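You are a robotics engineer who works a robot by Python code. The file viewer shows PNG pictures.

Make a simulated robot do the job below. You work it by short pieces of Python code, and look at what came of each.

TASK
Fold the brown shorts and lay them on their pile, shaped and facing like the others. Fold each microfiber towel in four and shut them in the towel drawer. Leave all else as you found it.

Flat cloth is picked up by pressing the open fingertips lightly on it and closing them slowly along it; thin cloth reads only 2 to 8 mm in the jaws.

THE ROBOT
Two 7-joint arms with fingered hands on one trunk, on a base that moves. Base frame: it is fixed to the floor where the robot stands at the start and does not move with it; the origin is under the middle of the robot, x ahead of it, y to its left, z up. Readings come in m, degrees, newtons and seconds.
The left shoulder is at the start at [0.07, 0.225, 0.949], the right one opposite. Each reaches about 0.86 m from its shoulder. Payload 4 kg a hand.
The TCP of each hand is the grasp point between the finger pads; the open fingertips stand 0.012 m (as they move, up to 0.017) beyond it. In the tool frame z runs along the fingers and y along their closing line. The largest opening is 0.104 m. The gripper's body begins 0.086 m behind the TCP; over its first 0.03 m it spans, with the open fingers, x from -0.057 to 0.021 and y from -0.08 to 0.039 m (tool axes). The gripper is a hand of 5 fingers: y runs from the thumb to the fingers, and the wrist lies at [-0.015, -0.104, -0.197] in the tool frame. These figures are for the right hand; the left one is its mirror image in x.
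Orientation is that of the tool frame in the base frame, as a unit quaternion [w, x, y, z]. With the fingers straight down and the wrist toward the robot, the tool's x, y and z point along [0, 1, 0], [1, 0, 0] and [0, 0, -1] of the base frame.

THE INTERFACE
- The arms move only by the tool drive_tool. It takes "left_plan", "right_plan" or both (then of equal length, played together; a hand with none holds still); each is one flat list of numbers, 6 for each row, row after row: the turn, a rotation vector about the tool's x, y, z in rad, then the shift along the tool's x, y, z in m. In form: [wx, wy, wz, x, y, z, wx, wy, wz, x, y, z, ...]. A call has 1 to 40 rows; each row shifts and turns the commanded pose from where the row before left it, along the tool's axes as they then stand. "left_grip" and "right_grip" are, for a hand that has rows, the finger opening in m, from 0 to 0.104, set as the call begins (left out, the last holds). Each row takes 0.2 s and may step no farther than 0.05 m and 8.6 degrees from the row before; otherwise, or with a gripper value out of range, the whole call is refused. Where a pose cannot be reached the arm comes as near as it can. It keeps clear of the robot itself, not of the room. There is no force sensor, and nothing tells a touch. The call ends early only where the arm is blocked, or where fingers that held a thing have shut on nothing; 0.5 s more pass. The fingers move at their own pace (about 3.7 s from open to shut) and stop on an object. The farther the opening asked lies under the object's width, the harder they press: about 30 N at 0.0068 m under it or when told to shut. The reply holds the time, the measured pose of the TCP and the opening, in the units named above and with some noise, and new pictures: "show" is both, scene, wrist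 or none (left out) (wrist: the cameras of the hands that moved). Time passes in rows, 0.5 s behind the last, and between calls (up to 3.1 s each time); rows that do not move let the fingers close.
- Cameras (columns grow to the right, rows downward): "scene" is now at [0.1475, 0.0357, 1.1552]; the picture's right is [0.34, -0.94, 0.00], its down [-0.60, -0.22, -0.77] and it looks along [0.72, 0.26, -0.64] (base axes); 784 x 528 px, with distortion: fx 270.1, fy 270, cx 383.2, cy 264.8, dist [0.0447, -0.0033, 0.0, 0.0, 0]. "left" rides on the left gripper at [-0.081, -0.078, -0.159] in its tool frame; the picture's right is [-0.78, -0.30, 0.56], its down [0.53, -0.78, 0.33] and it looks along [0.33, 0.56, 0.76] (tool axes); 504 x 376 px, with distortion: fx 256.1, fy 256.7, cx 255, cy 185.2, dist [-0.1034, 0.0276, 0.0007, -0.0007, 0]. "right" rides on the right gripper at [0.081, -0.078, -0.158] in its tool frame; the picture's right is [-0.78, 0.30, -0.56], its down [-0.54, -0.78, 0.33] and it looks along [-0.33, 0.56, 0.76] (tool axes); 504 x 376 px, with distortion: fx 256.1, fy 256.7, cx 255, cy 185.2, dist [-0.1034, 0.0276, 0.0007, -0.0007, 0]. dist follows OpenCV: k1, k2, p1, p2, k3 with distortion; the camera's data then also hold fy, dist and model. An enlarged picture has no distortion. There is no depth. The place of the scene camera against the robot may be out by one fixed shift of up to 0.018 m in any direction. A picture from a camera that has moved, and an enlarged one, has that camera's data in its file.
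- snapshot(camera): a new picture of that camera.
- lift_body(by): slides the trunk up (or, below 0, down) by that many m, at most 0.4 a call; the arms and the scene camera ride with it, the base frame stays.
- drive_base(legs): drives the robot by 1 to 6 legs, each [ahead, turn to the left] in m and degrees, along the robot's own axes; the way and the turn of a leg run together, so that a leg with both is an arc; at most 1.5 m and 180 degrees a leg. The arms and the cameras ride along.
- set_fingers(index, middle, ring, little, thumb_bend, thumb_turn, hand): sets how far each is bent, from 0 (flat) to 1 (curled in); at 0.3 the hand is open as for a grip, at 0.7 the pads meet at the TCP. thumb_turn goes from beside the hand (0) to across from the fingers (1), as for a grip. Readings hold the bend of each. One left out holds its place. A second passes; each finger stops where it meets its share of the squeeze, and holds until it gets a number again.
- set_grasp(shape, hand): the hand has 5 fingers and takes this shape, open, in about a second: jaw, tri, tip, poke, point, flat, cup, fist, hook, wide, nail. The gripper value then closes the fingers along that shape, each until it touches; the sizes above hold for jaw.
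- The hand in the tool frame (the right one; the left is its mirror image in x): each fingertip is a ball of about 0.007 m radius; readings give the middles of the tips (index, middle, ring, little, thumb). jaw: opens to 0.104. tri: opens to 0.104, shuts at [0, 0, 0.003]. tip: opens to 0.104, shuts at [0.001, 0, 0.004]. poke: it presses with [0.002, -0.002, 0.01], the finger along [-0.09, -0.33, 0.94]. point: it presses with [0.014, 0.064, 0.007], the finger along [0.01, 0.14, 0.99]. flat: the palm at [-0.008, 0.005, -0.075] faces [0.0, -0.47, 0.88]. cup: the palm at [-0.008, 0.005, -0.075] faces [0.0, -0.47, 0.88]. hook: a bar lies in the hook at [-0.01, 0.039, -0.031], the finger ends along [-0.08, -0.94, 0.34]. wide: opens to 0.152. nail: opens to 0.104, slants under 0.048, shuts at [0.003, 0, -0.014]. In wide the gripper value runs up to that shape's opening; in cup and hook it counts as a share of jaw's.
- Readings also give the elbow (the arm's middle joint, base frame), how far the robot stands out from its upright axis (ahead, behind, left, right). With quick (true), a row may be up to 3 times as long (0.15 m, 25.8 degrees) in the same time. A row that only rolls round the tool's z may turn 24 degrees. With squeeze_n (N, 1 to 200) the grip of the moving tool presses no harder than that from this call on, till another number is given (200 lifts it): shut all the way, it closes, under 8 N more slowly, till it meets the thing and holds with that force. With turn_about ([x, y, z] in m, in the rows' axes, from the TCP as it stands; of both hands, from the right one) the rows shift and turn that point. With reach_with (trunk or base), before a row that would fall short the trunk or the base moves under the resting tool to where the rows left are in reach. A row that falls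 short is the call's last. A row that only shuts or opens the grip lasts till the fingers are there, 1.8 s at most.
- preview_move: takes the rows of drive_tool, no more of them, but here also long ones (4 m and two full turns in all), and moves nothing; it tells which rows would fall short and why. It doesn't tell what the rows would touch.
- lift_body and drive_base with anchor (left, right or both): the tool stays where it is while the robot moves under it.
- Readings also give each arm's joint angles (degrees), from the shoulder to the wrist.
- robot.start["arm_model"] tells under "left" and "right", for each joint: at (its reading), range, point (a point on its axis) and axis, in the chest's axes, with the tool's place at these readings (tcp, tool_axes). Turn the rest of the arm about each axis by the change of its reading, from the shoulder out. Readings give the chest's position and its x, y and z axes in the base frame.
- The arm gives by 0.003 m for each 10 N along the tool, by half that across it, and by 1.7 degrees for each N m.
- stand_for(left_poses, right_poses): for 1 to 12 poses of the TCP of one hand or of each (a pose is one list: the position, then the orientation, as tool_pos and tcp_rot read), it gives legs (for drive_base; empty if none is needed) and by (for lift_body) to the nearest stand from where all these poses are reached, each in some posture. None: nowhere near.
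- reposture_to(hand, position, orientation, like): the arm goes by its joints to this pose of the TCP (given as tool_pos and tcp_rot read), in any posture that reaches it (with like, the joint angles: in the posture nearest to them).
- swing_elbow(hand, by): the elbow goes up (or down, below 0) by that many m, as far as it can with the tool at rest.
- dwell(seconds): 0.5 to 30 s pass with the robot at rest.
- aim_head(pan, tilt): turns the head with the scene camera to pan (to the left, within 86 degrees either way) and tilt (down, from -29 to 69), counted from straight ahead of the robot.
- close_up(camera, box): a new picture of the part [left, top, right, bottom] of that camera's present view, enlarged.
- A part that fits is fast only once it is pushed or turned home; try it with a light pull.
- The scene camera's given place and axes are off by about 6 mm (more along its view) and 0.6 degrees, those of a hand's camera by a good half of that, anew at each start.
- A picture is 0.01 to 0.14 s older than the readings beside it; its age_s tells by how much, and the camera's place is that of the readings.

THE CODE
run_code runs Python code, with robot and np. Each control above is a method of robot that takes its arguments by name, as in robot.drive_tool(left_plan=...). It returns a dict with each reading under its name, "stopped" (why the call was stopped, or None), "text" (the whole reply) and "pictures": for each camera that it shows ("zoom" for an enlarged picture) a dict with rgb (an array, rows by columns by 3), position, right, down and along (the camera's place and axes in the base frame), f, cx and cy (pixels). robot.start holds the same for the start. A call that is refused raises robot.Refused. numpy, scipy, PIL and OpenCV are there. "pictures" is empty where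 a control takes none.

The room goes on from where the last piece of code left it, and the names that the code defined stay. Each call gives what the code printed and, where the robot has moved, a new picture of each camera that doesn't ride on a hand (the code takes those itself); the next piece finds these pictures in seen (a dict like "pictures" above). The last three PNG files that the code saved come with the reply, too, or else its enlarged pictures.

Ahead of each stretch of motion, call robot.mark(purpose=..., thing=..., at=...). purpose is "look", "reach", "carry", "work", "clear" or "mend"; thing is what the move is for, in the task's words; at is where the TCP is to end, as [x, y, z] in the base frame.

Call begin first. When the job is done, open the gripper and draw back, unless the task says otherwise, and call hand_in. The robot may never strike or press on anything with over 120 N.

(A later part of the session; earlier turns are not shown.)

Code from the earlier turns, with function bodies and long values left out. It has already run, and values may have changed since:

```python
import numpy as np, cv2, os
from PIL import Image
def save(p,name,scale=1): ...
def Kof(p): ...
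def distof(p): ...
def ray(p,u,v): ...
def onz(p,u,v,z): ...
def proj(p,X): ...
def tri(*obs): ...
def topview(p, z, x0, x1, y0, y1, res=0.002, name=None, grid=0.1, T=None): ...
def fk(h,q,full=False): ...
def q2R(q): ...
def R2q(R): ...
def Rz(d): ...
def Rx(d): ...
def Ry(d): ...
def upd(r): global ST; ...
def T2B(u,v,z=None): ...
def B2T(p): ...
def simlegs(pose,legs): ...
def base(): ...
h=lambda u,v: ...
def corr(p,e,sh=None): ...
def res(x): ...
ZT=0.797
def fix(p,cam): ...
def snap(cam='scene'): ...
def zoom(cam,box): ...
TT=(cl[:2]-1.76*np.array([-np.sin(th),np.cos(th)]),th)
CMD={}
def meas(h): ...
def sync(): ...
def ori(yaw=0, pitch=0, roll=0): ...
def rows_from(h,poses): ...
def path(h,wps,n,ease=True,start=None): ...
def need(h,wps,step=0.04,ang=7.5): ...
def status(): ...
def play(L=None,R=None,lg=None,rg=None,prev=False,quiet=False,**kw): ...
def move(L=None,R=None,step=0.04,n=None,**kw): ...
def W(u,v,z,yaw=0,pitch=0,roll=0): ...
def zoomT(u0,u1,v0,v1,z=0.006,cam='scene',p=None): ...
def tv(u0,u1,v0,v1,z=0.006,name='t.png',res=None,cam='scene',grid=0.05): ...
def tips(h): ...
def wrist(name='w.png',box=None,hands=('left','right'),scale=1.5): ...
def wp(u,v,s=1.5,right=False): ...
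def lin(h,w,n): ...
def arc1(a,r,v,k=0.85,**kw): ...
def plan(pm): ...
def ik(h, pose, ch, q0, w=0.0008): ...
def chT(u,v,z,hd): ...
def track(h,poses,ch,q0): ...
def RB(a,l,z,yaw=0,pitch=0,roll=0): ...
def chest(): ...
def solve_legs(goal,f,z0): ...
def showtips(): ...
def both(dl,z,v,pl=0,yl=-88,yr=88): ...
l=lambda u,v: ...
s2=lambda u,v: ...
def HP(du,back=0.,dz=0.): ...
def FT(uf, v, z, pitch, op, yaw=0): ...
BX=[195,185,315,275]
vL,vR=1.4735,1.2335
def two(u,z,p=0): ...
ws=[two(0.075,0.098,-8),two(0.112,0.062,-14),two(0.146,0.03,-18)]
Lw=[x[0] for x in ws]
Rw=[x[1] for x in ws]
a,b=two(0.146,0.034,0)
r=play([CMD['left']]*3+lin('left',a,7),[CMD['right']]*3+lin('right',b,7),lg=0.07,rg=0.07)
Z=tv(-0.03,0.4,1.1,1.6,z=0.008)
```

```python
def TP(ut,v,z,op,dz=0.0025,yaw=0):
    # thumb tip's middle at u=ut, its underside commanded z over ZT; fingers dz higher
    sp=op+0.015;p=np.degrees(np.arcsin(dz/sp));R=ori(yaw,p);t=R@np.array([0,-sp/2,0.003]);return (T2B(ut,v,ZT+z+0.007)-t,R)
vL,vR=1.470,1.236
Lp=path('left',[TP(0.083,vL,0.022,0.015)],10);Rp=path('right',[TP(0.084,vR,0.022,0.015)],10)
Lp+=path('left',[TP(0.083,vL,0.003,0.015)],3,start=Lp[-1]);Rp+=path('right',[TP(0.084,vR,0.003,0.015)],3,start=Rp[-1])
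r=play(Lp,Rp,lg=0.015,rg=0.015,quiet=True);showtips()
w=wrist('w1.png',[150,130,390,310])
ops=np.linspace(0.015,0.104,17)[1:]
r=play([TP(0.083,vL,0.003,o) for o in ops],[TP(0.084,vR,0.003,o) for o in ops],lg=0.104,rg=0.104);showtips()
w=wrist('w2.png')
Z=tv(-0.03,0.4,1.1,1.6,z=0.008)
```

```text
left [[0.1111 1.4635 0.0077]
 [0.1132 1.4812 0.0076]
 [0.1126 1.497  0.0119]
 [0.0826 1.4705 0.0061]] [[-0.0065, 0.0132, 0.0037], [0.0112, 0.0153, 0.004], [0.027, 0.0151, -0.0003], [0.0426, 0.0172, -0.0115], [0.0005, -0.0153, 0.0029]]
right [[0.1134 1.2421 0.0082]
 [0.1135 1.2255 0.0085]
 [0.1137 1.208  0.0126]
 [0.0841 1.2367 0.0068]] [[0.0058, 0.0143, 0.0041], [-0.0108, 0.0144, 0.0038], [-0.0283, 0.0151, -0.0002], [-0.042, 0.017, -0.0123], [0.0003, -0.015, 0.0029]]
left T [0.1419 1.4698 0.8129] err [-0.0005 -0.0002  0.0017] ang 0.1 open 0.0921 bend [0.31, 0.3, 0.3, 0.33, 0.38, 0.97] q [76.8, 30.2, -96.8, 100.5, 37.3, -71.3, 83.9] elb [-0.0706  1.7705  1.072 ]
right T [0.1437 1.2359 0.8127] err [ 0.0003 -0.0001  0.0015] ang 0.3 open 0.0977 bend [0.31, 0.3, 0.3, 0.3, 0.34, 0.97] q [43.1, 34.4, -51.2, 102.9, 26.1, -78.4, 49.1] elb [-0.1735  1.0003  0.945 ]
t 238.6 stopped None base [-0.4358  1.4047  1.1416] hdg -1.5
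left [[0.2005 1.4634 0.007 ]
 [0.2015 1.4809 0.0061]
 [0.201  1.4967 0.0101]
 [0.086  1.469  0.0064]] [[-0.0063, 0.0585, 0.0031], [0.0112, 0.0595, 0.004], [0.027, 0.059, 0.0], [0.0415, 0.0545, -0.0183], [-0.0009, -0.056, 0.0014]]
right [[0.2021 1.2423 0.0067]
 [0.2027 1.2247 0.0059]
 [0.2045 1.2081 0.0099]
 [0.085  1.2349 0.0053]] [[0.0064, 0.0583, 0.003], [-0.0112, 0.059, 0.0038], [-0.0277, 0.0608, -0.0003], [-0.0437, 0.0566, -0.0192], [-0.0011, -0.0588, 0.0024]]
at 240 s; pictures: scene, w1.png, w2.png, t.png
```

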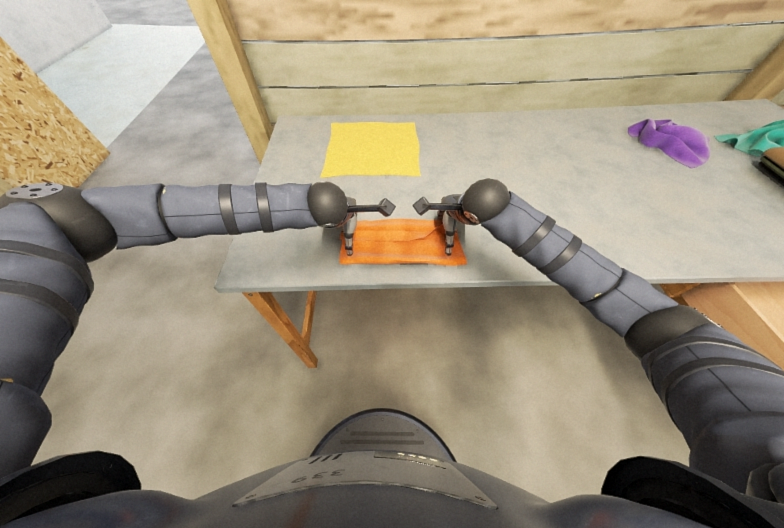

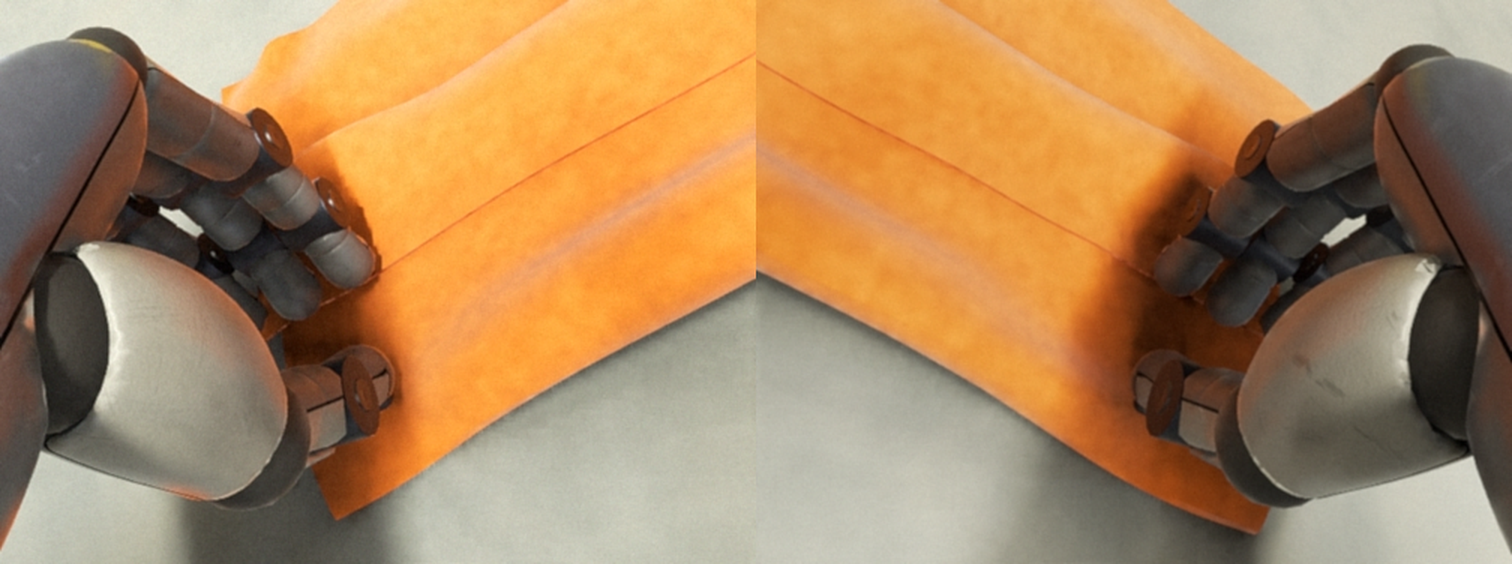

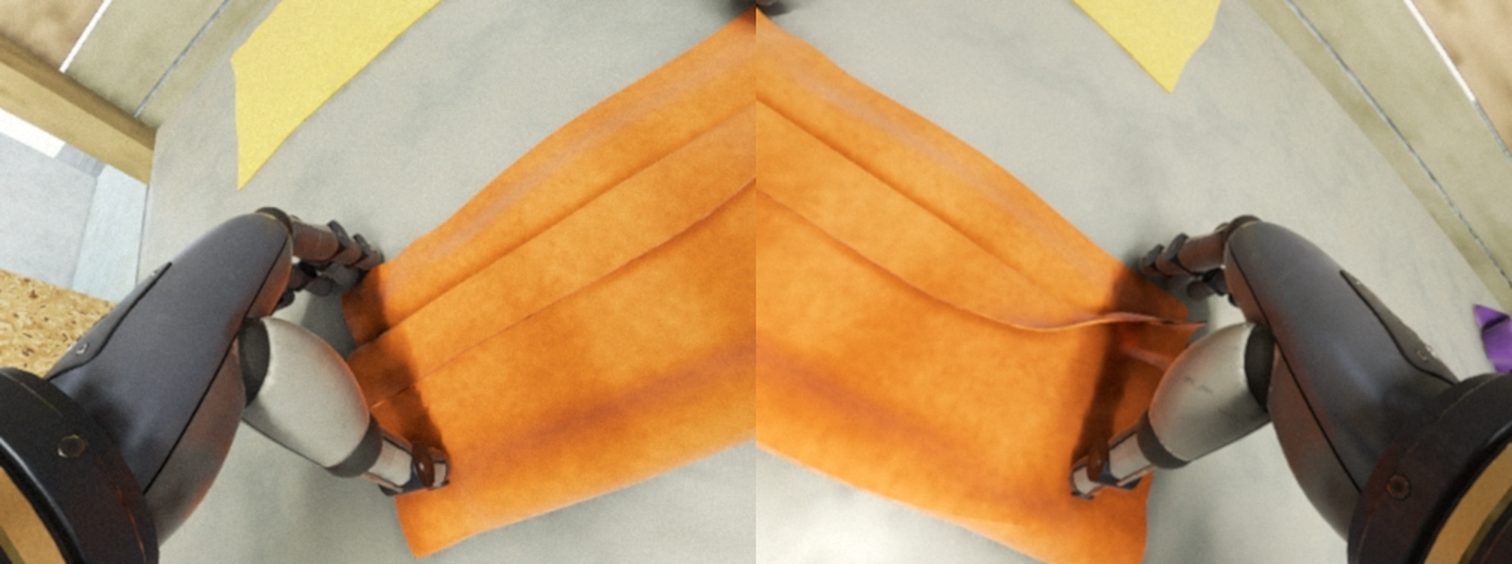

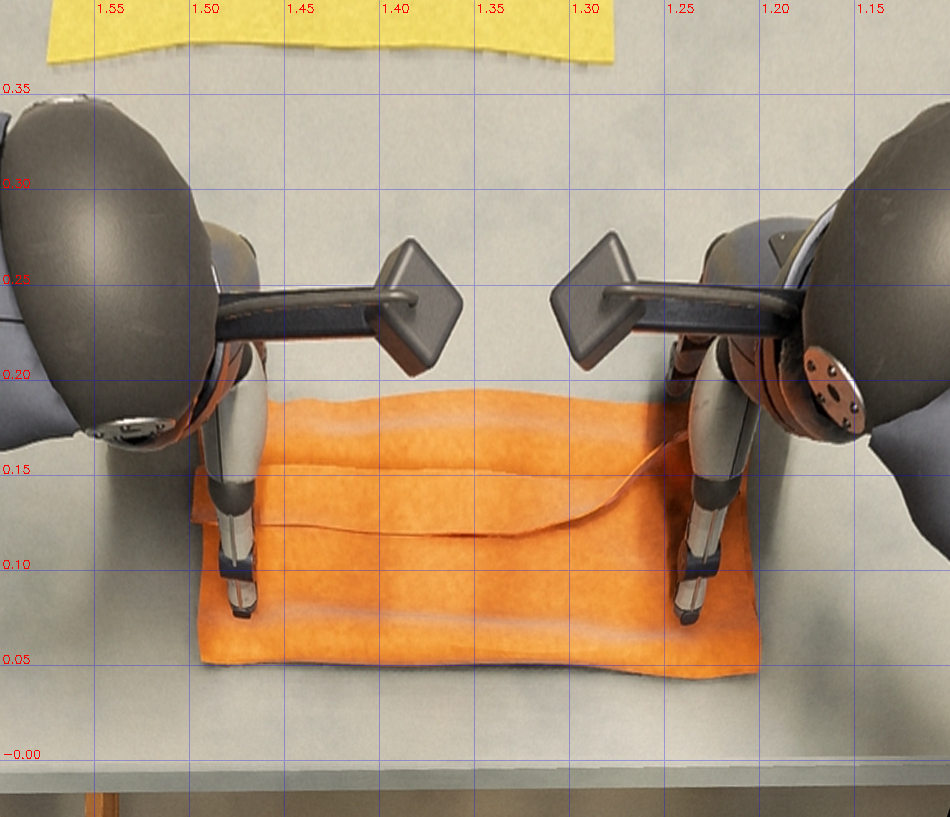

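```python
robot.mark(purpose='mend',thing='flap of the orange microfiber towel',at=[float(x) for x in T2B(0.146,1.52,ZT+0.021)])
Lw=[W(0.142,1.472,0.06,0,0),W(0.16,1.62,0.12,-5,0),W(0.17,1.74,0.13,-10,0)]
Rw=[W(0.143,1.235,0.065,3,0),W(0.125,1.228,0.075,22,0),W(0.118,1.222,0.05,30,0)]
r=move(L=Lw,R=Rw,n=17,prev=True)
if 'every row is in reach' in r['text']:
    r=move(L=Lw,R=Rw,n=17,lg=0.075,rg=0.004);showtips()
    w=wrist('w2.png')
    Z=tv(0,0.3,1.15,1.55,z=0.010)
    save(Z,'z.png')
```

```text
every row is in reach
left fingertips at the last pose, as now bent (base frame): [[0.637, 1.693, 0.925], [0.639, 1.71, 0.924], [0.639, 1.726, 0.928], [0.636, 1.742, 0.945], [0.524, 1.702, 0.926]]
right fingertips at the last pose, as now bent (base frame): [[0.644, 1.222, 0.845], [0.655, 1.209, 0.844], [0.667, 1.196, 0.848], [0.674, 1.182, 0.867], [0.556, 1.145, 0.846]]
left T [0.1696 1.7403 0.9279] err [-0.0004  0.0003  0.0009] ang 0.2 open 0.0738 bend [0.41, 0.41, 0.41, 0.42, 0.42, 0.99] q [88.1, 66.7, -90.5, 97.1, 73.0, -54.0, 27.5] elb [-0.2048  1.9191  1.137 ]
right T [0.1183 1.2216 0.8482] err [ 0.0003 -0.0004  0.0012] ang 0.3 open 0.0325 bend [0.32, 0.68, 0.68, 0.68, 0.66, 1.0] q [45.6, 44.3, -48.2, 106.0, 52.2, -68.4, 15.9] elb [-0.1903  0.9542  0.979 ]
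t 244.7 stopped None base [-0.4356  1.4047  1.1417] hdg -1.5
left [[0.2132 1.7264 0.121 ]
 [0.2159 1.7445 0.1191]
 [0.2184 1.7596 0.1245]
 [0.1264 1.7482 0.121 ]] [[-0.0063, 0.0453, 0.0029], [0.012, 0.0449, 0.0048], [0.0273, 0.0448, -0.0007], [0.0434, 0.045, -0.0135], [0.0004, -0.0439, 0.0029]]
right [[0.1621 1.2534 0.0401]
 [0.1319 1.2164 0.0407]
 [0.1402 1.2026 0.0446]
 [0.106  1.2143 0.0412]] [[0.0057, 0.0538, 0.0042], [-0.0113, 0.0091, 0.0036], [-0.0274, 0.0095, -0.0002], [-0.0431, 0.0114, -0.0113], [-0.0002, -0.0143, 0.003]]
at 247 s; pictures: scene, w2.png, t.png, z.png
```

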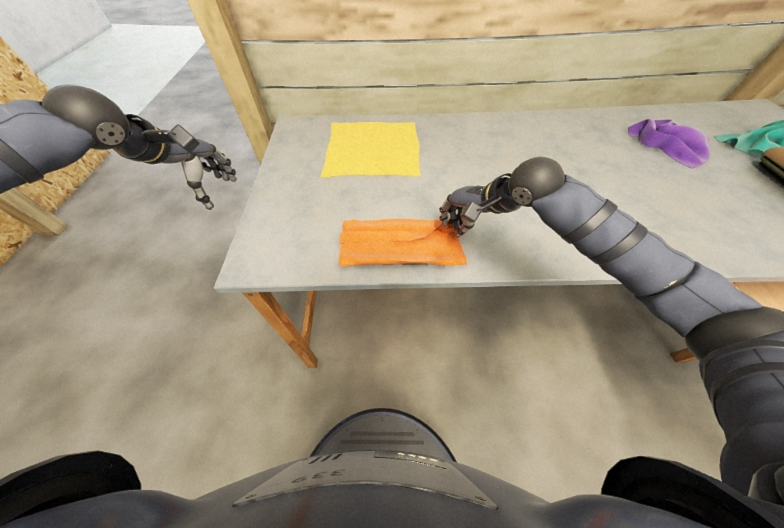

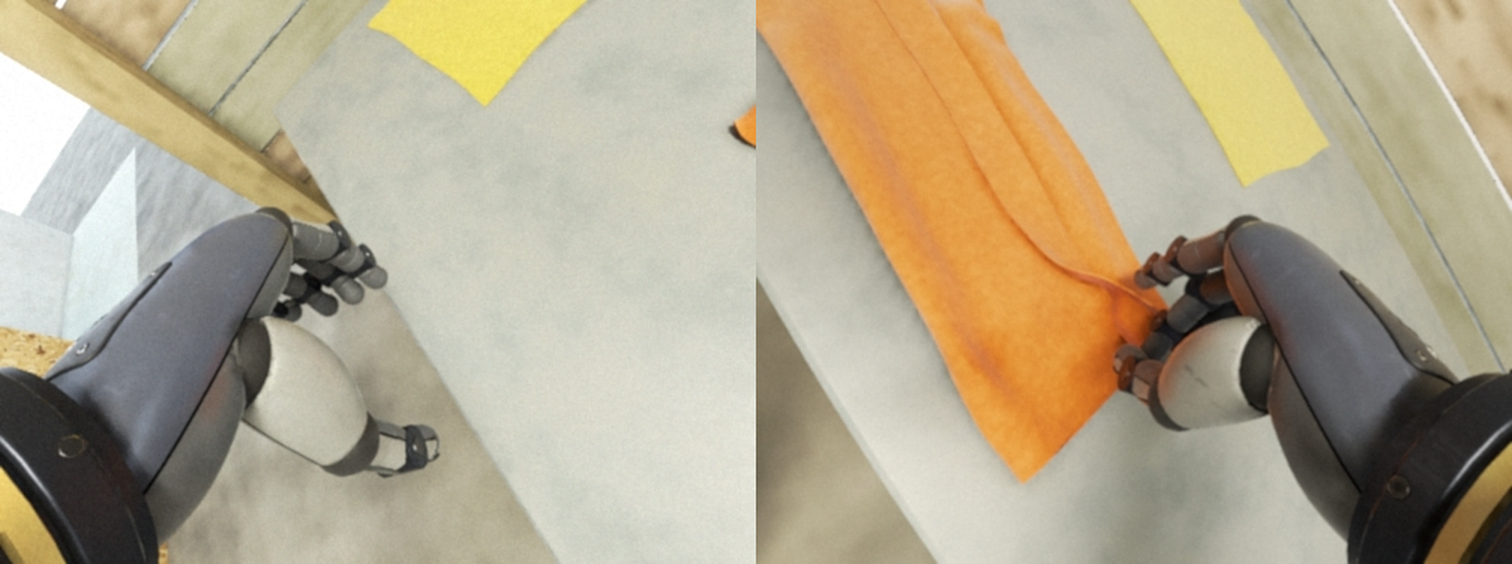

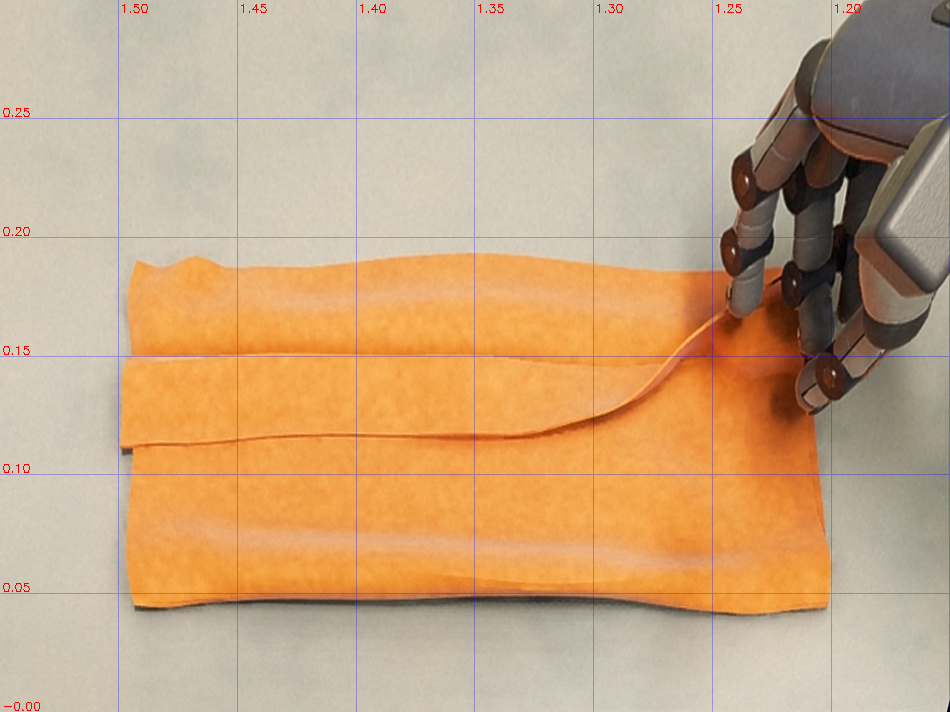

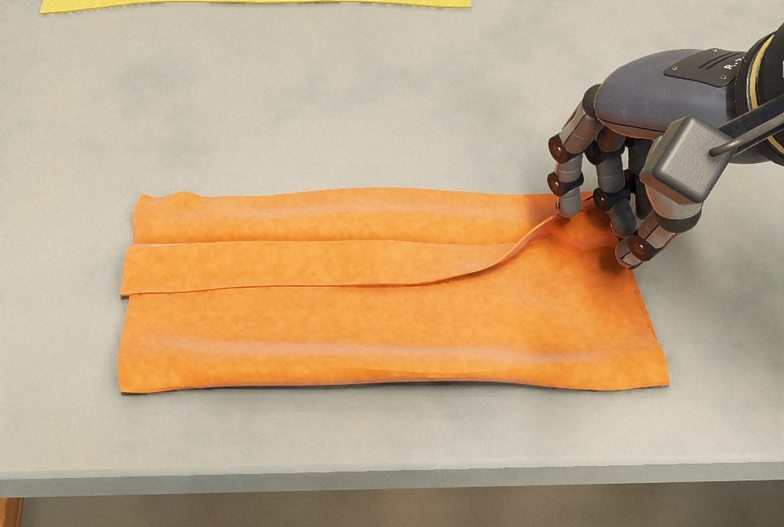

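```python
r=move(R=[W(0.118,1.222,0.07,30,0)],n=2,quiet=True)
r=upd(robot.set_fingers(index=0.68,middle=0.68,ring=0.68,little=0.68,thumb_bend=0.68,hand='right'));status();showtips()
```

```text
left T [0.1701 1.7404 0.9275] err [0.0001 0.0004 0.0005] ang 0.2 open 0.0738 bend [0.41, 0.41, 0.41, 0.42, 0.42, 0.99] q [88.1, 66.6, -90.5, 97.0, 72.9, -53.9, 27.5] elb [-0.2048  1.9191  1.137 ]
right T [0.1179 1.2221 0.8677] err [-0.0001  0.0001  0.0007] ang 0.2 open 0.0059 bend [0.67, 0.69, 0.68, 0.68, 0.68, 1.0] q [47.4, 44.5, -47.4, 107.1, 53.7, -70.9, 16.5] elb [-0.1863  0.9536  0.985 ]
t 249.2 stopped None base [-0.4355  1.4048  1.1416] hdg -1.5
left [[0.2137 1.7265 0.1207]
 [0.2164 1.7446 0.1187]
 [0.2189 1.7597 0.1242]
 [0.1269 1.7483 0.1205]] [[-0.0063, 0.0453, 0.0029], [0.012, 0.0449, 0.0048], [0.0273, 0.0448, -0.0007], [0.0434, 0.045, -0.0135], [0.0004, -0.0439, 0.0029]]
right [[0.1243 1.2325 0.0603]
 [0.1314 1.2168 0.0602]
 [0.141  1.2031 0.0632]
 [0.1087 1.2177 0.06  ]] [[0.0058, 0.0108, 0.0034], [-0.0113, 0.0091, 0.0036], [-0.028, 0.0105, 0.0006], [-0.0431, 0.0133, -0.0121], [0.0008, -0.0101, 0.0037]]
at 249 s; pictures: scene
```

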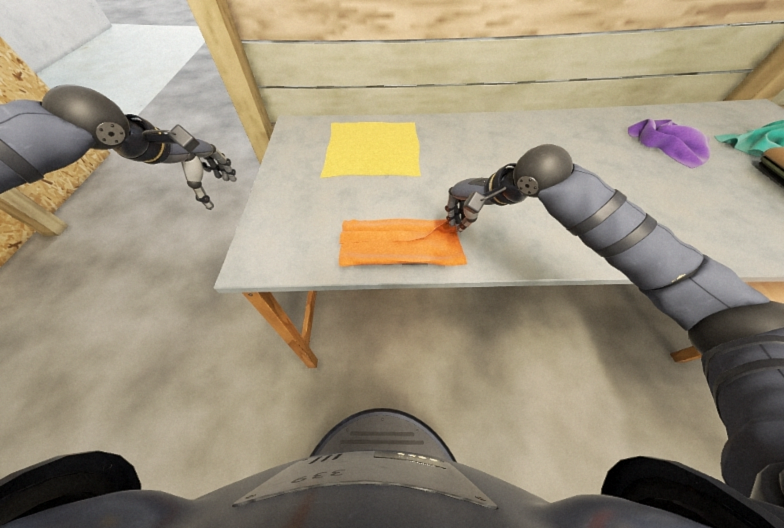

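```python
Rw=[W(0.122,1.216,0.024,30,0),W(0.141,1.24,0.0215,30,0),W(0.142,1.29,0.0215,30,0),W(0.143,1.36,0.0215,30,0)]
r=move(R=Rw+[W(0.143,1.53,0.0215,30,0)],prev=True)
if 'every row is in reach' in r['text']:
    r=move(R=Rw,step=0.017)
    w=wrist('w2.png',hands=('right',),scale=2)
    Z=tv(0,0.3,1.15,1.55,z=0.010)
```

```text
every row is in reach
right fingertips at the last pose, as now bent (base frame): [[0.588, 1.5, 0.816], [0.597, 1.486, 0.816], [0.609, 1.474, 0.819], [0.62, 1.464, 0.832], [0.576, 1.483, 0.817]]
left T [0.1701 1.7405 0.9274] err [0.0001 0.0005 0.0004] ang 0.2 open 0.0738 bend [0.41, 0.41, 0.41, 0.42, 0.42, 0.99] q [88.1, 66.6, -90.5, 97.0, 72.9, -53.9, 27.5] elb [-0.2048  1.9191  1.137 ]
right T [0.1433 1.3602 0.8195] err [0.0003 0.0002 0.001 ] ang 0.3 open 0.0059 bend [0.67, 0.69, 0.68, 0.68, 0.68, 1.0] q [49.4, 22.9, -56.3, 94.7, 37.7, -71.1, 24.6] elb [-0.1306  1.0598  0.948 ]
t 253.2 stopped None base [-0.4355  1.405   1.1417] hdg -1.5
at 253 s; pictures: scene, w2.png, t.png
```

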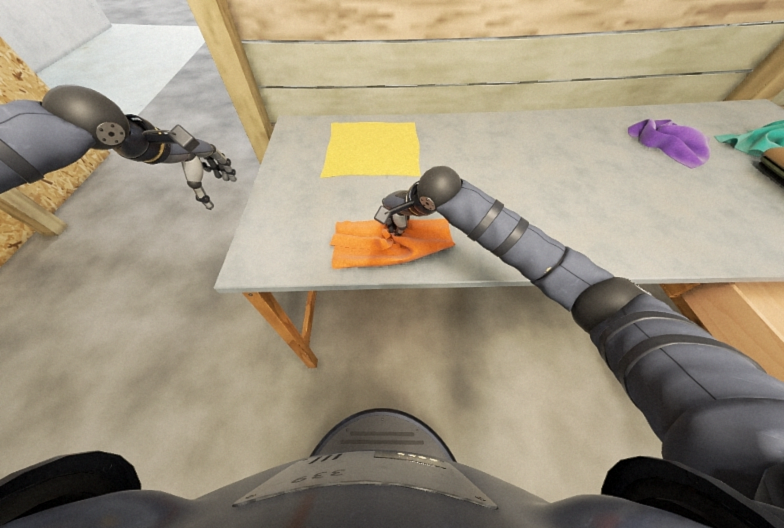

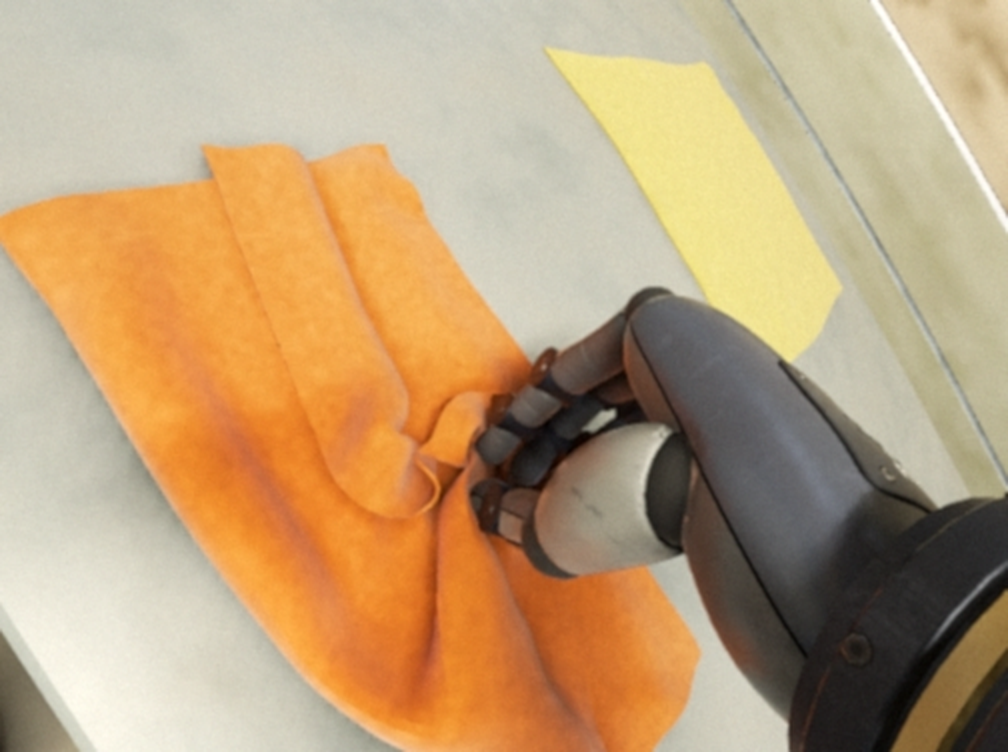

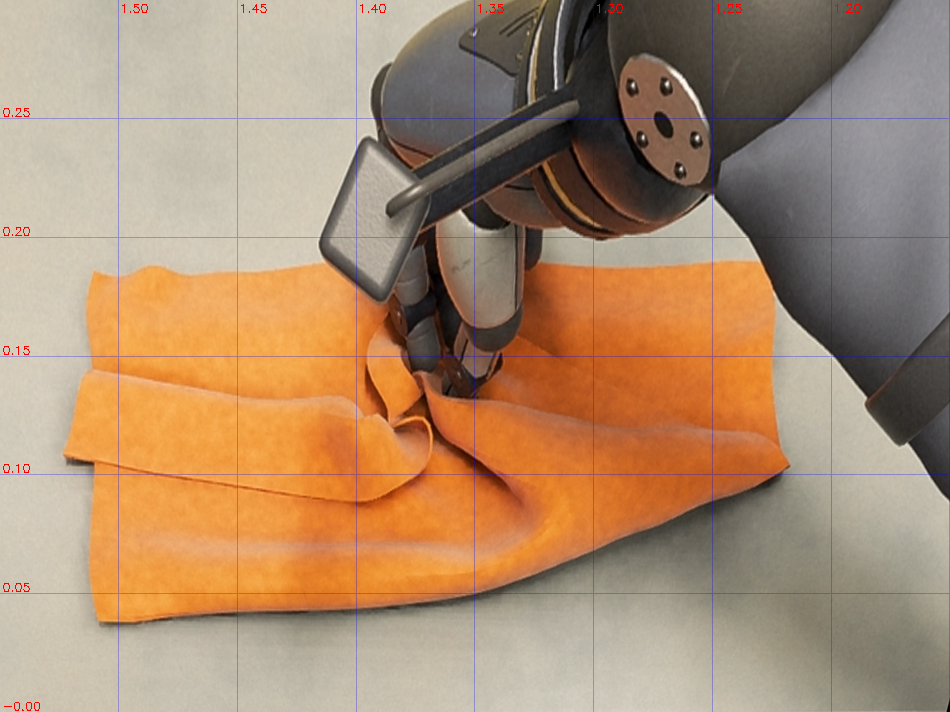

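```python
status()
```

```text
left T [0.1701 1.7405 0.9274] err [0.0001 0.0005 0.0004] ang 0.2 open 0.0738 bend [0.41, 0.41, 0.41, 0.42, 0.42, 0.99] q [88.1, 66.6, -90.5, 97.0, 72.9, -53.9, 27.5] elb [-0.2048  1.9191  1.137 ]
right T [0.1433 1.3602 0.8195] err [0.0003 0.0002 0.001 ] ang 0.3 open 0.0059 bend [0.67, 0.69, 0.68, 0.68, 0.68, 1.0] q [49.4, 22.9, -56.3, 94.7, 37.7, -71.1, 24.6] elb [-0.1306  1.0598  0.948 ]
t 253.2 stopped None base [-0.4355  1.405   1.1417] hdg -1.5
at 253 s; pictures: none, as the robot has not moved
```

```python
p=snap('scene');Image.fromarray(p['rgb']).resize((1568,1056),Image.LANCZOS).save('s.png')
tv(-0.05,0.40,1.15,1.60)
wrist()
```

```text
at 253 s; pictures: s.png, t.png, w.png
```

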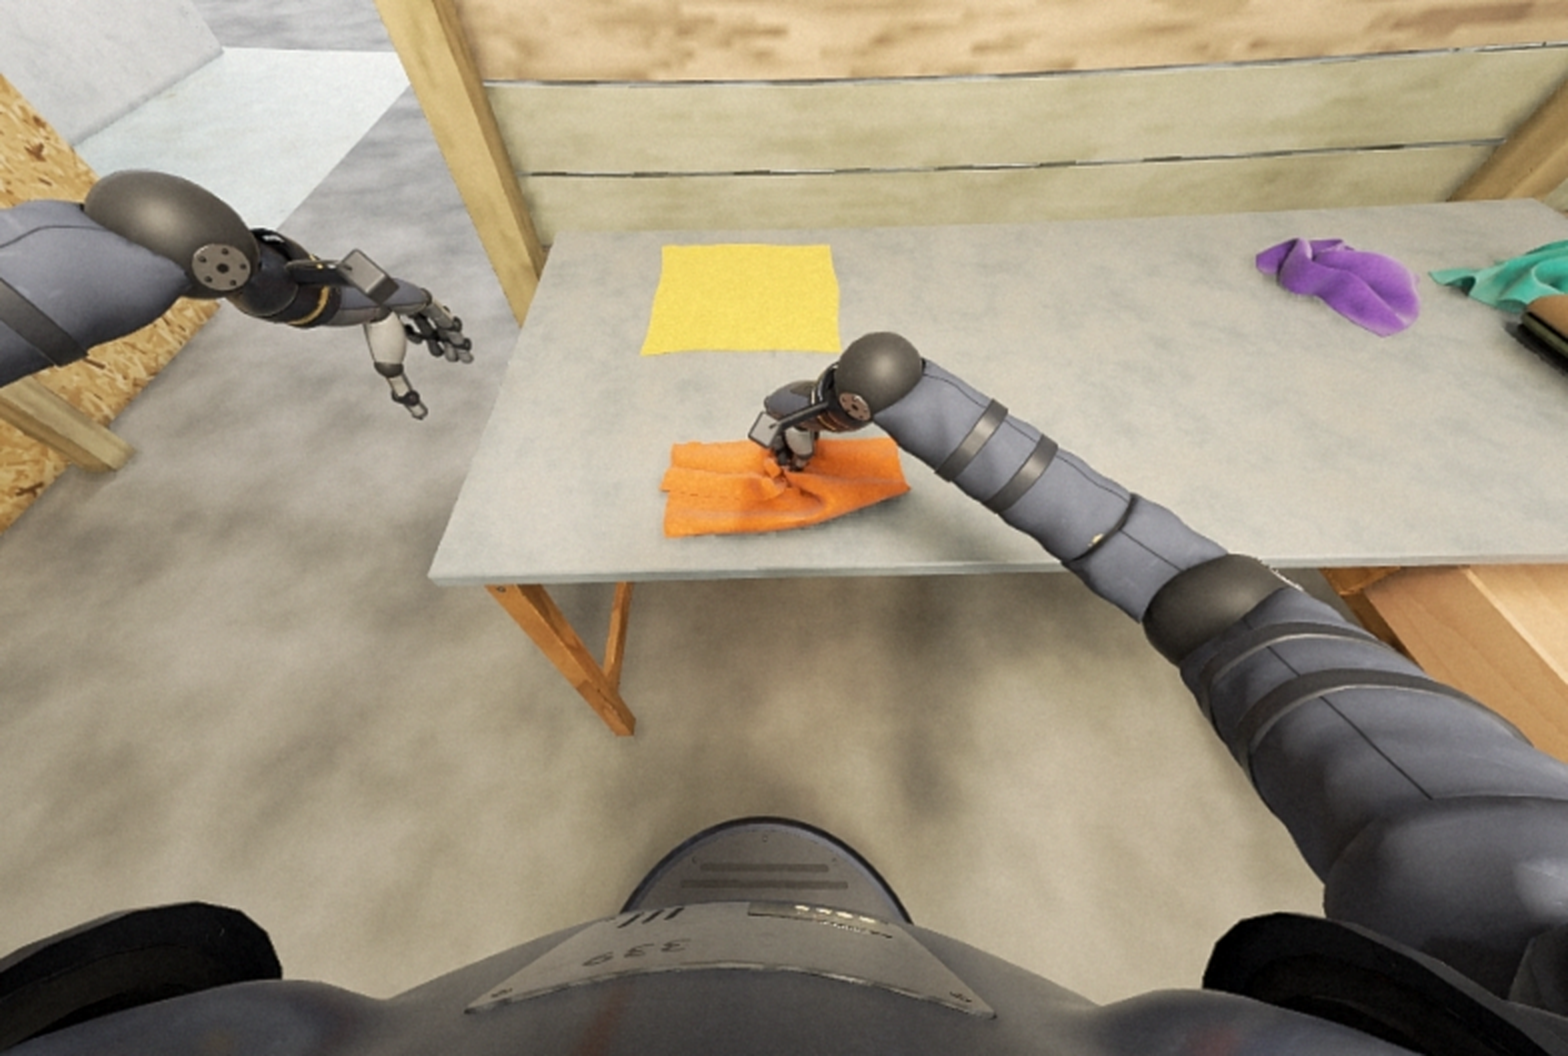

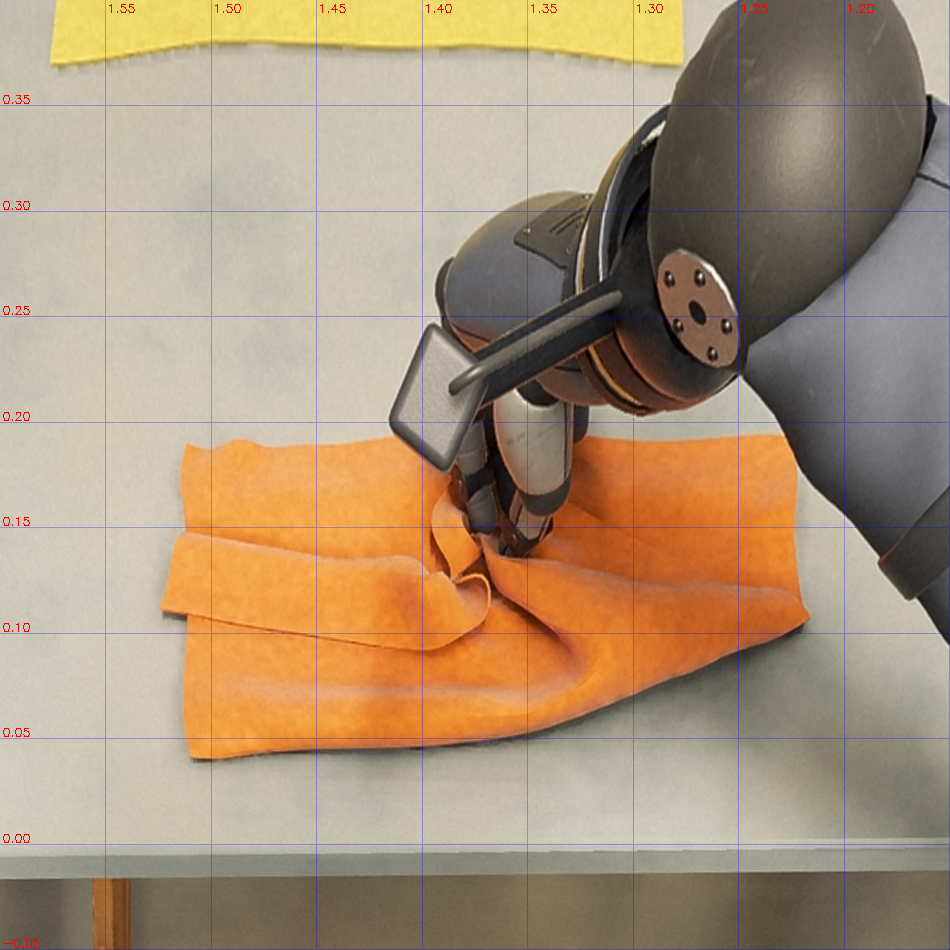

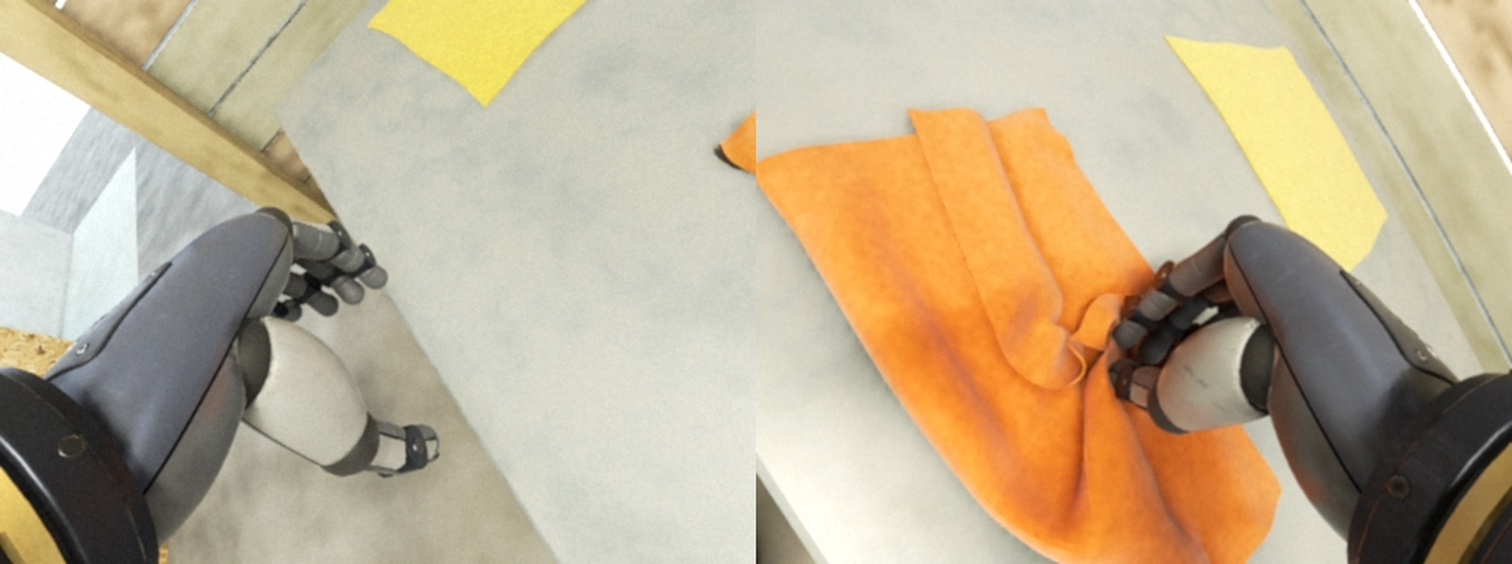

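```python
vL,vR=1.490,1.247
Lw=[W(0.172,1.60,0.095,-5,-2),W(0.167,vL,0.042,0,-4)]
Rw=[W(0.146,1.357,0.055,28,0),W(0.155,1.30,0.066,12,0),W(0.158,vR,0.042,0,-1)]
r=move(L=Lw,R=Rw,n=9,prev=True)
if 'every row is in reach' in r['text']:
    robot.mark(purpose='mend',thing='orange microfiber towel',at=[float(x) for x in Rw[-1][0]])
    move(L=Lw,R=Rw,n=9,lg=0.015,rg=0.044)
    showtips()
    tv(0.0,0.30,1.19,1.56)
    wrist(box=[230,150,400,290],scale=1.0)
```

```text
every row is in reach
left fingertips at the last pose, as now bent (base frame): [[0.657, 1.454, 0.833], [0.655, 1.471, 0.833], [0.653, 1.486, 0.837], [0.652, 1.503, 0.849], [0.567, 1.447, 0.84]]
right fingertips at the last pose, as now bent (base frame): [[0.647, 1.219, 0.836], [0.648, 1.202, 0.836], [0.652, 1.185, 0.839], [0.657, 1.171, 0.852], [0.628, 1.21, 0.837]]
left T [0.1667 1.4901 0.8394] err [-0.0003  0.0001  0.0004] ang 0.4 open 0.0149 bend [0.64, 0.64, 0.64, 0.64, 0.64, 1.0] q [80.6, 31.4, -94.6, 94.8, 48.9, -69.5, 73.9] elb [-0.0688  1.7763  1.093 ]
right T [0.1581 1.2459 0.8401] err [ 0.0001 -0.0011  0.0011] ang 0.2 open 0.0425 bend [0.53, 0.53, 0.53, 0.53, 0.54, 1.0] q [47.5, 30.9, -49.8, 99.9, 29.1, -83.2, 46.6] elb [-0.1511  1.0163  0.955 ]
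t 255.5 stopped None base [-0.4355  1.4045  1.1418] hdg -1.5
left [[0.1807 1.4843 0.0303]
 [0.1814 1.5009 0.03  ]
 [0.181  1.517  0.0335]
 [0.1506 1.4909 0.0336]] [[-0.0057, 0.0143, 0.0042], [0.0109, 0.015, 0.0045], [0.027, 0.0143, 0.001], [0.0432, 0.0164, -0.0116], [0.0008, -0.0159, 0.0028]]
right [[0.1874 1.2512 0.0308]
 [0.1869 1.2354 0.0315]
 [0.1872 1.2181 0.035 ]
 [0.1282 1.2457 0.0333]] [[0.0054, 0.0294, 0.0048], [-0.0104, 0.0289, 0.0041], [-0.0277, 0.0292, 0.0006], [-0.0419, 0.0313, -0.0111], [-0.0003, -0.0298, 0.0033]]
at 255 s; pictures: scene, t.png, w.png
```

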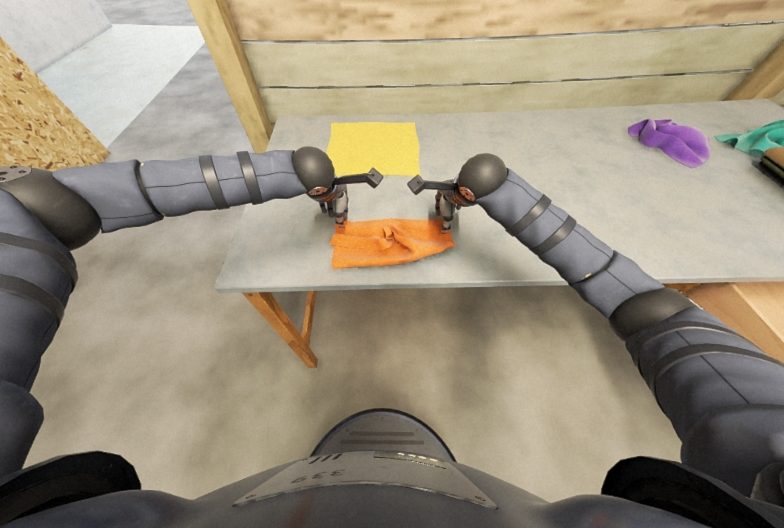

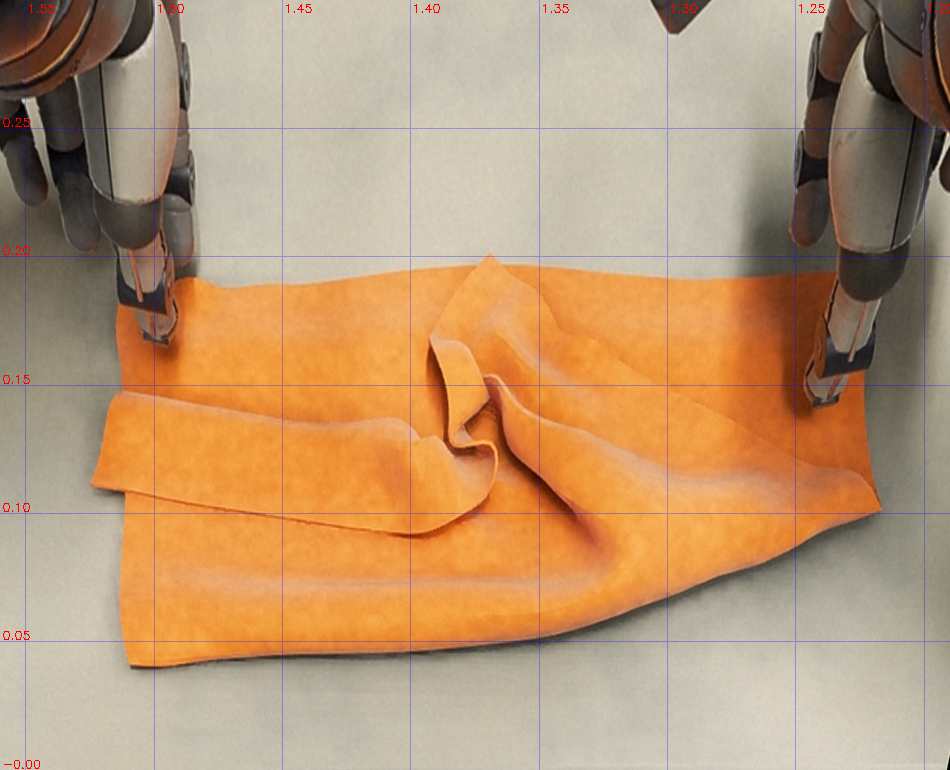

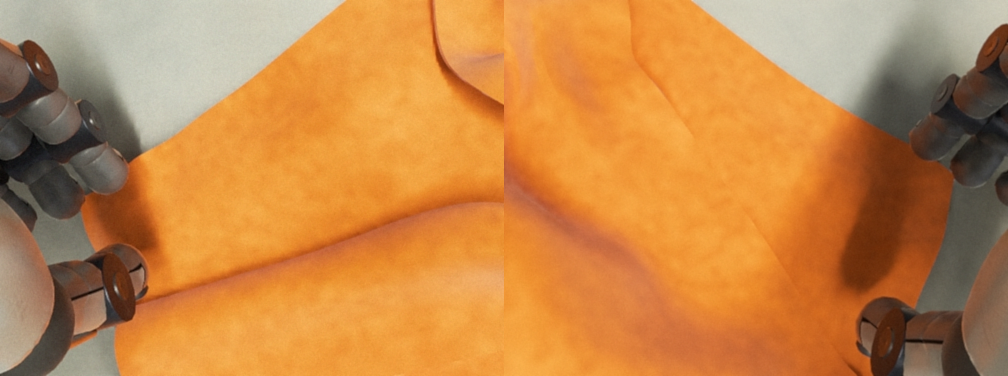

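```python
tv(0.08,0.23,1.42,1.55,cam='left',name='a.png',grid=0.01,res=0.0002)
tv(0.08,0.23,1.19,1.32,cam='right',name='b.png',grid=0.01,res=0.0002)
```

```text
at 255 s; pictures: a.png, b.png
```

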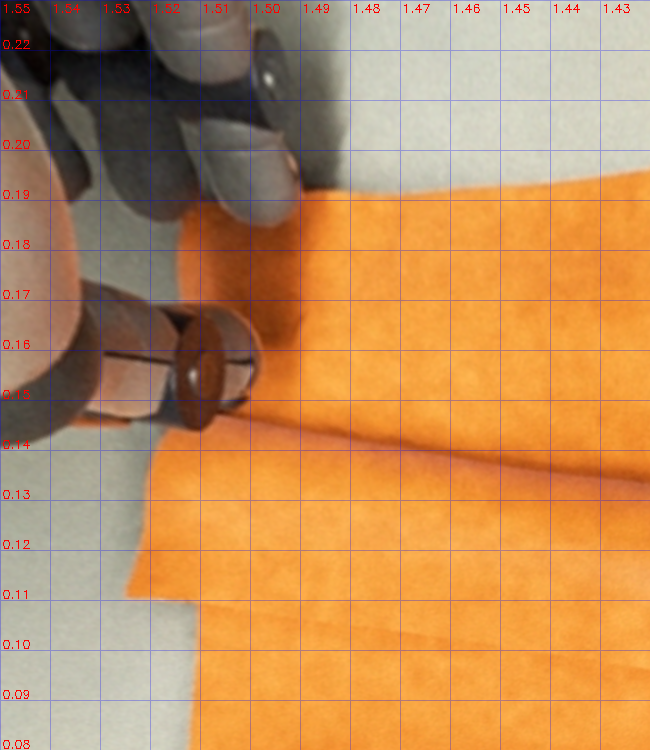

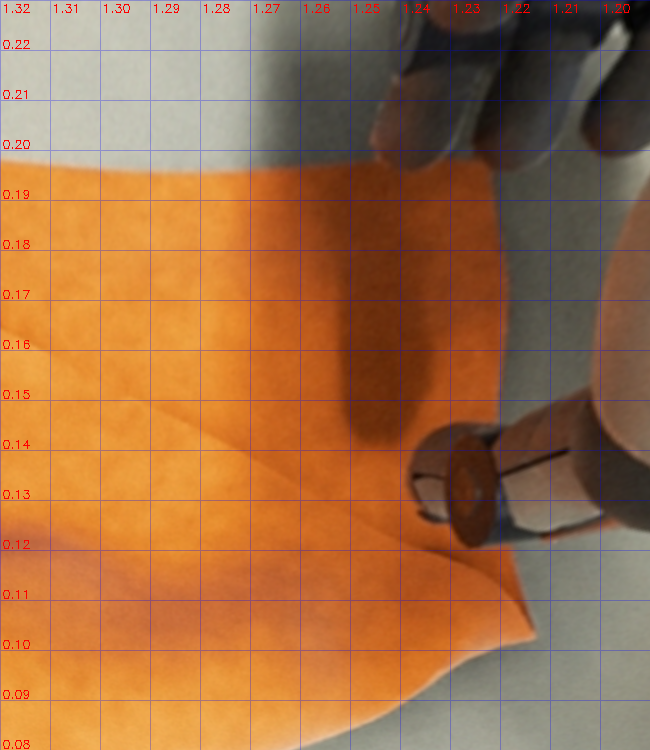

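```python
Lp=FT(0.185,vL,0.0042,-4,0.015); Rp=FT(0.191,vR,0.0035,-0.7,0.0435)
move(L=[Lp],R=[Rp],n=4,quiet=True)
showtips()
Lq=FT(0.185,vL,0.0045,-1.8,0.052)
play(L=lin('left',Lq,7),lg=0.052)
showtips()
wrist(box=[230,150,400,290],scale=1.0)
tv(0.08,0.23,1.42,1.55,cam='left',name='a.png',grid=0.01,res=0.0002)
```

```text
left [[0.1841 1.4845 0.0051]
 [0.1848 1.5011 0.0047]
 [0.1845 1.5172 0.0082]
 [0.1541 1.4911 0.0087]] [[-0.0057, 0.0143, 0.0042], [0.0109, 0.015, 0.0045], [0.027, 0.0143, 0.001], [0.0432, 0.0164, -0.0116], [0.0008, -0.0159, 0.0028]]
right [[0.1919 1.2518 0.0047]
 [0.1913 1.236  0.0053]
 [0.1916 1.2187 0.0088]
 [0.1327 1.2463 0.0067]] [[0.0054, 0.0294, 0.0048], [-0.0104, 0.0289, 0.0041], [-0.0277, 0.0292, 0.0006], [-0.0419, 0.0313, -0.0111], [-0.0003, -0.0298, 0.0033]]
left T [0.1522 1.4905 0.8145] err [0.0003 0.0005 0.001 ] ang 0.4 open 0.0524 bend [0.5, 0.5, 0.5, 0.5, 0.5, 1.0] q [78.4, 32.4, -96.8, 98.0, 43.2, -68.3, 78.7] elb [-0.0742  1.7811  1.081 ]
right T [0.1622 1.2466 0.8135] err [ 0.0001 -0.0004  0.0016] ang 0.2 open 0.0437 bend [0.53, 0.53, 0.53, 0.53, 0.53, 1.0] q [45.4, 30.4, -50.7, 97.4, 26.8, -79.4, 46.6] elb [-0.1577  1.0192  0.945 ]
t 258.4 stopped None base [-0.4355  1.4047  1.1411] hdg -1.5
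left [[0.1853 1.4842 0.0058]
 [0.1851 1.5014 0.0051]
 [0.1859 1.5168 0.0086]
 [0.1188 1.4903 0.008 ]] [[-0.0061, 0.0333, 0.0036], [0.0111, 0.033, 0.0043], [0.0265, 0.0336, 0.0007], [0.0434, 0.0349, -0.0124], [-0.0004, -0.0333, 0.0036]]
right [[0.1916 1.252  0.0045]
 [0.1911 1.2362 0.0051]
 [0.1914 1.2189 0.0086]
 [0.1324 1.2464 0.0065]] [[0.0054, 0.0294, 0.0048], [-0.0104, 0.0289, 0.0041], [-0.0277, 0.0292, 0.0006], [-0.0419, 0.0313, -0.0111], [-0.0003, -0.0298, 0.0033]]
at 258 s; pictures: scene, w.png, a.png
```

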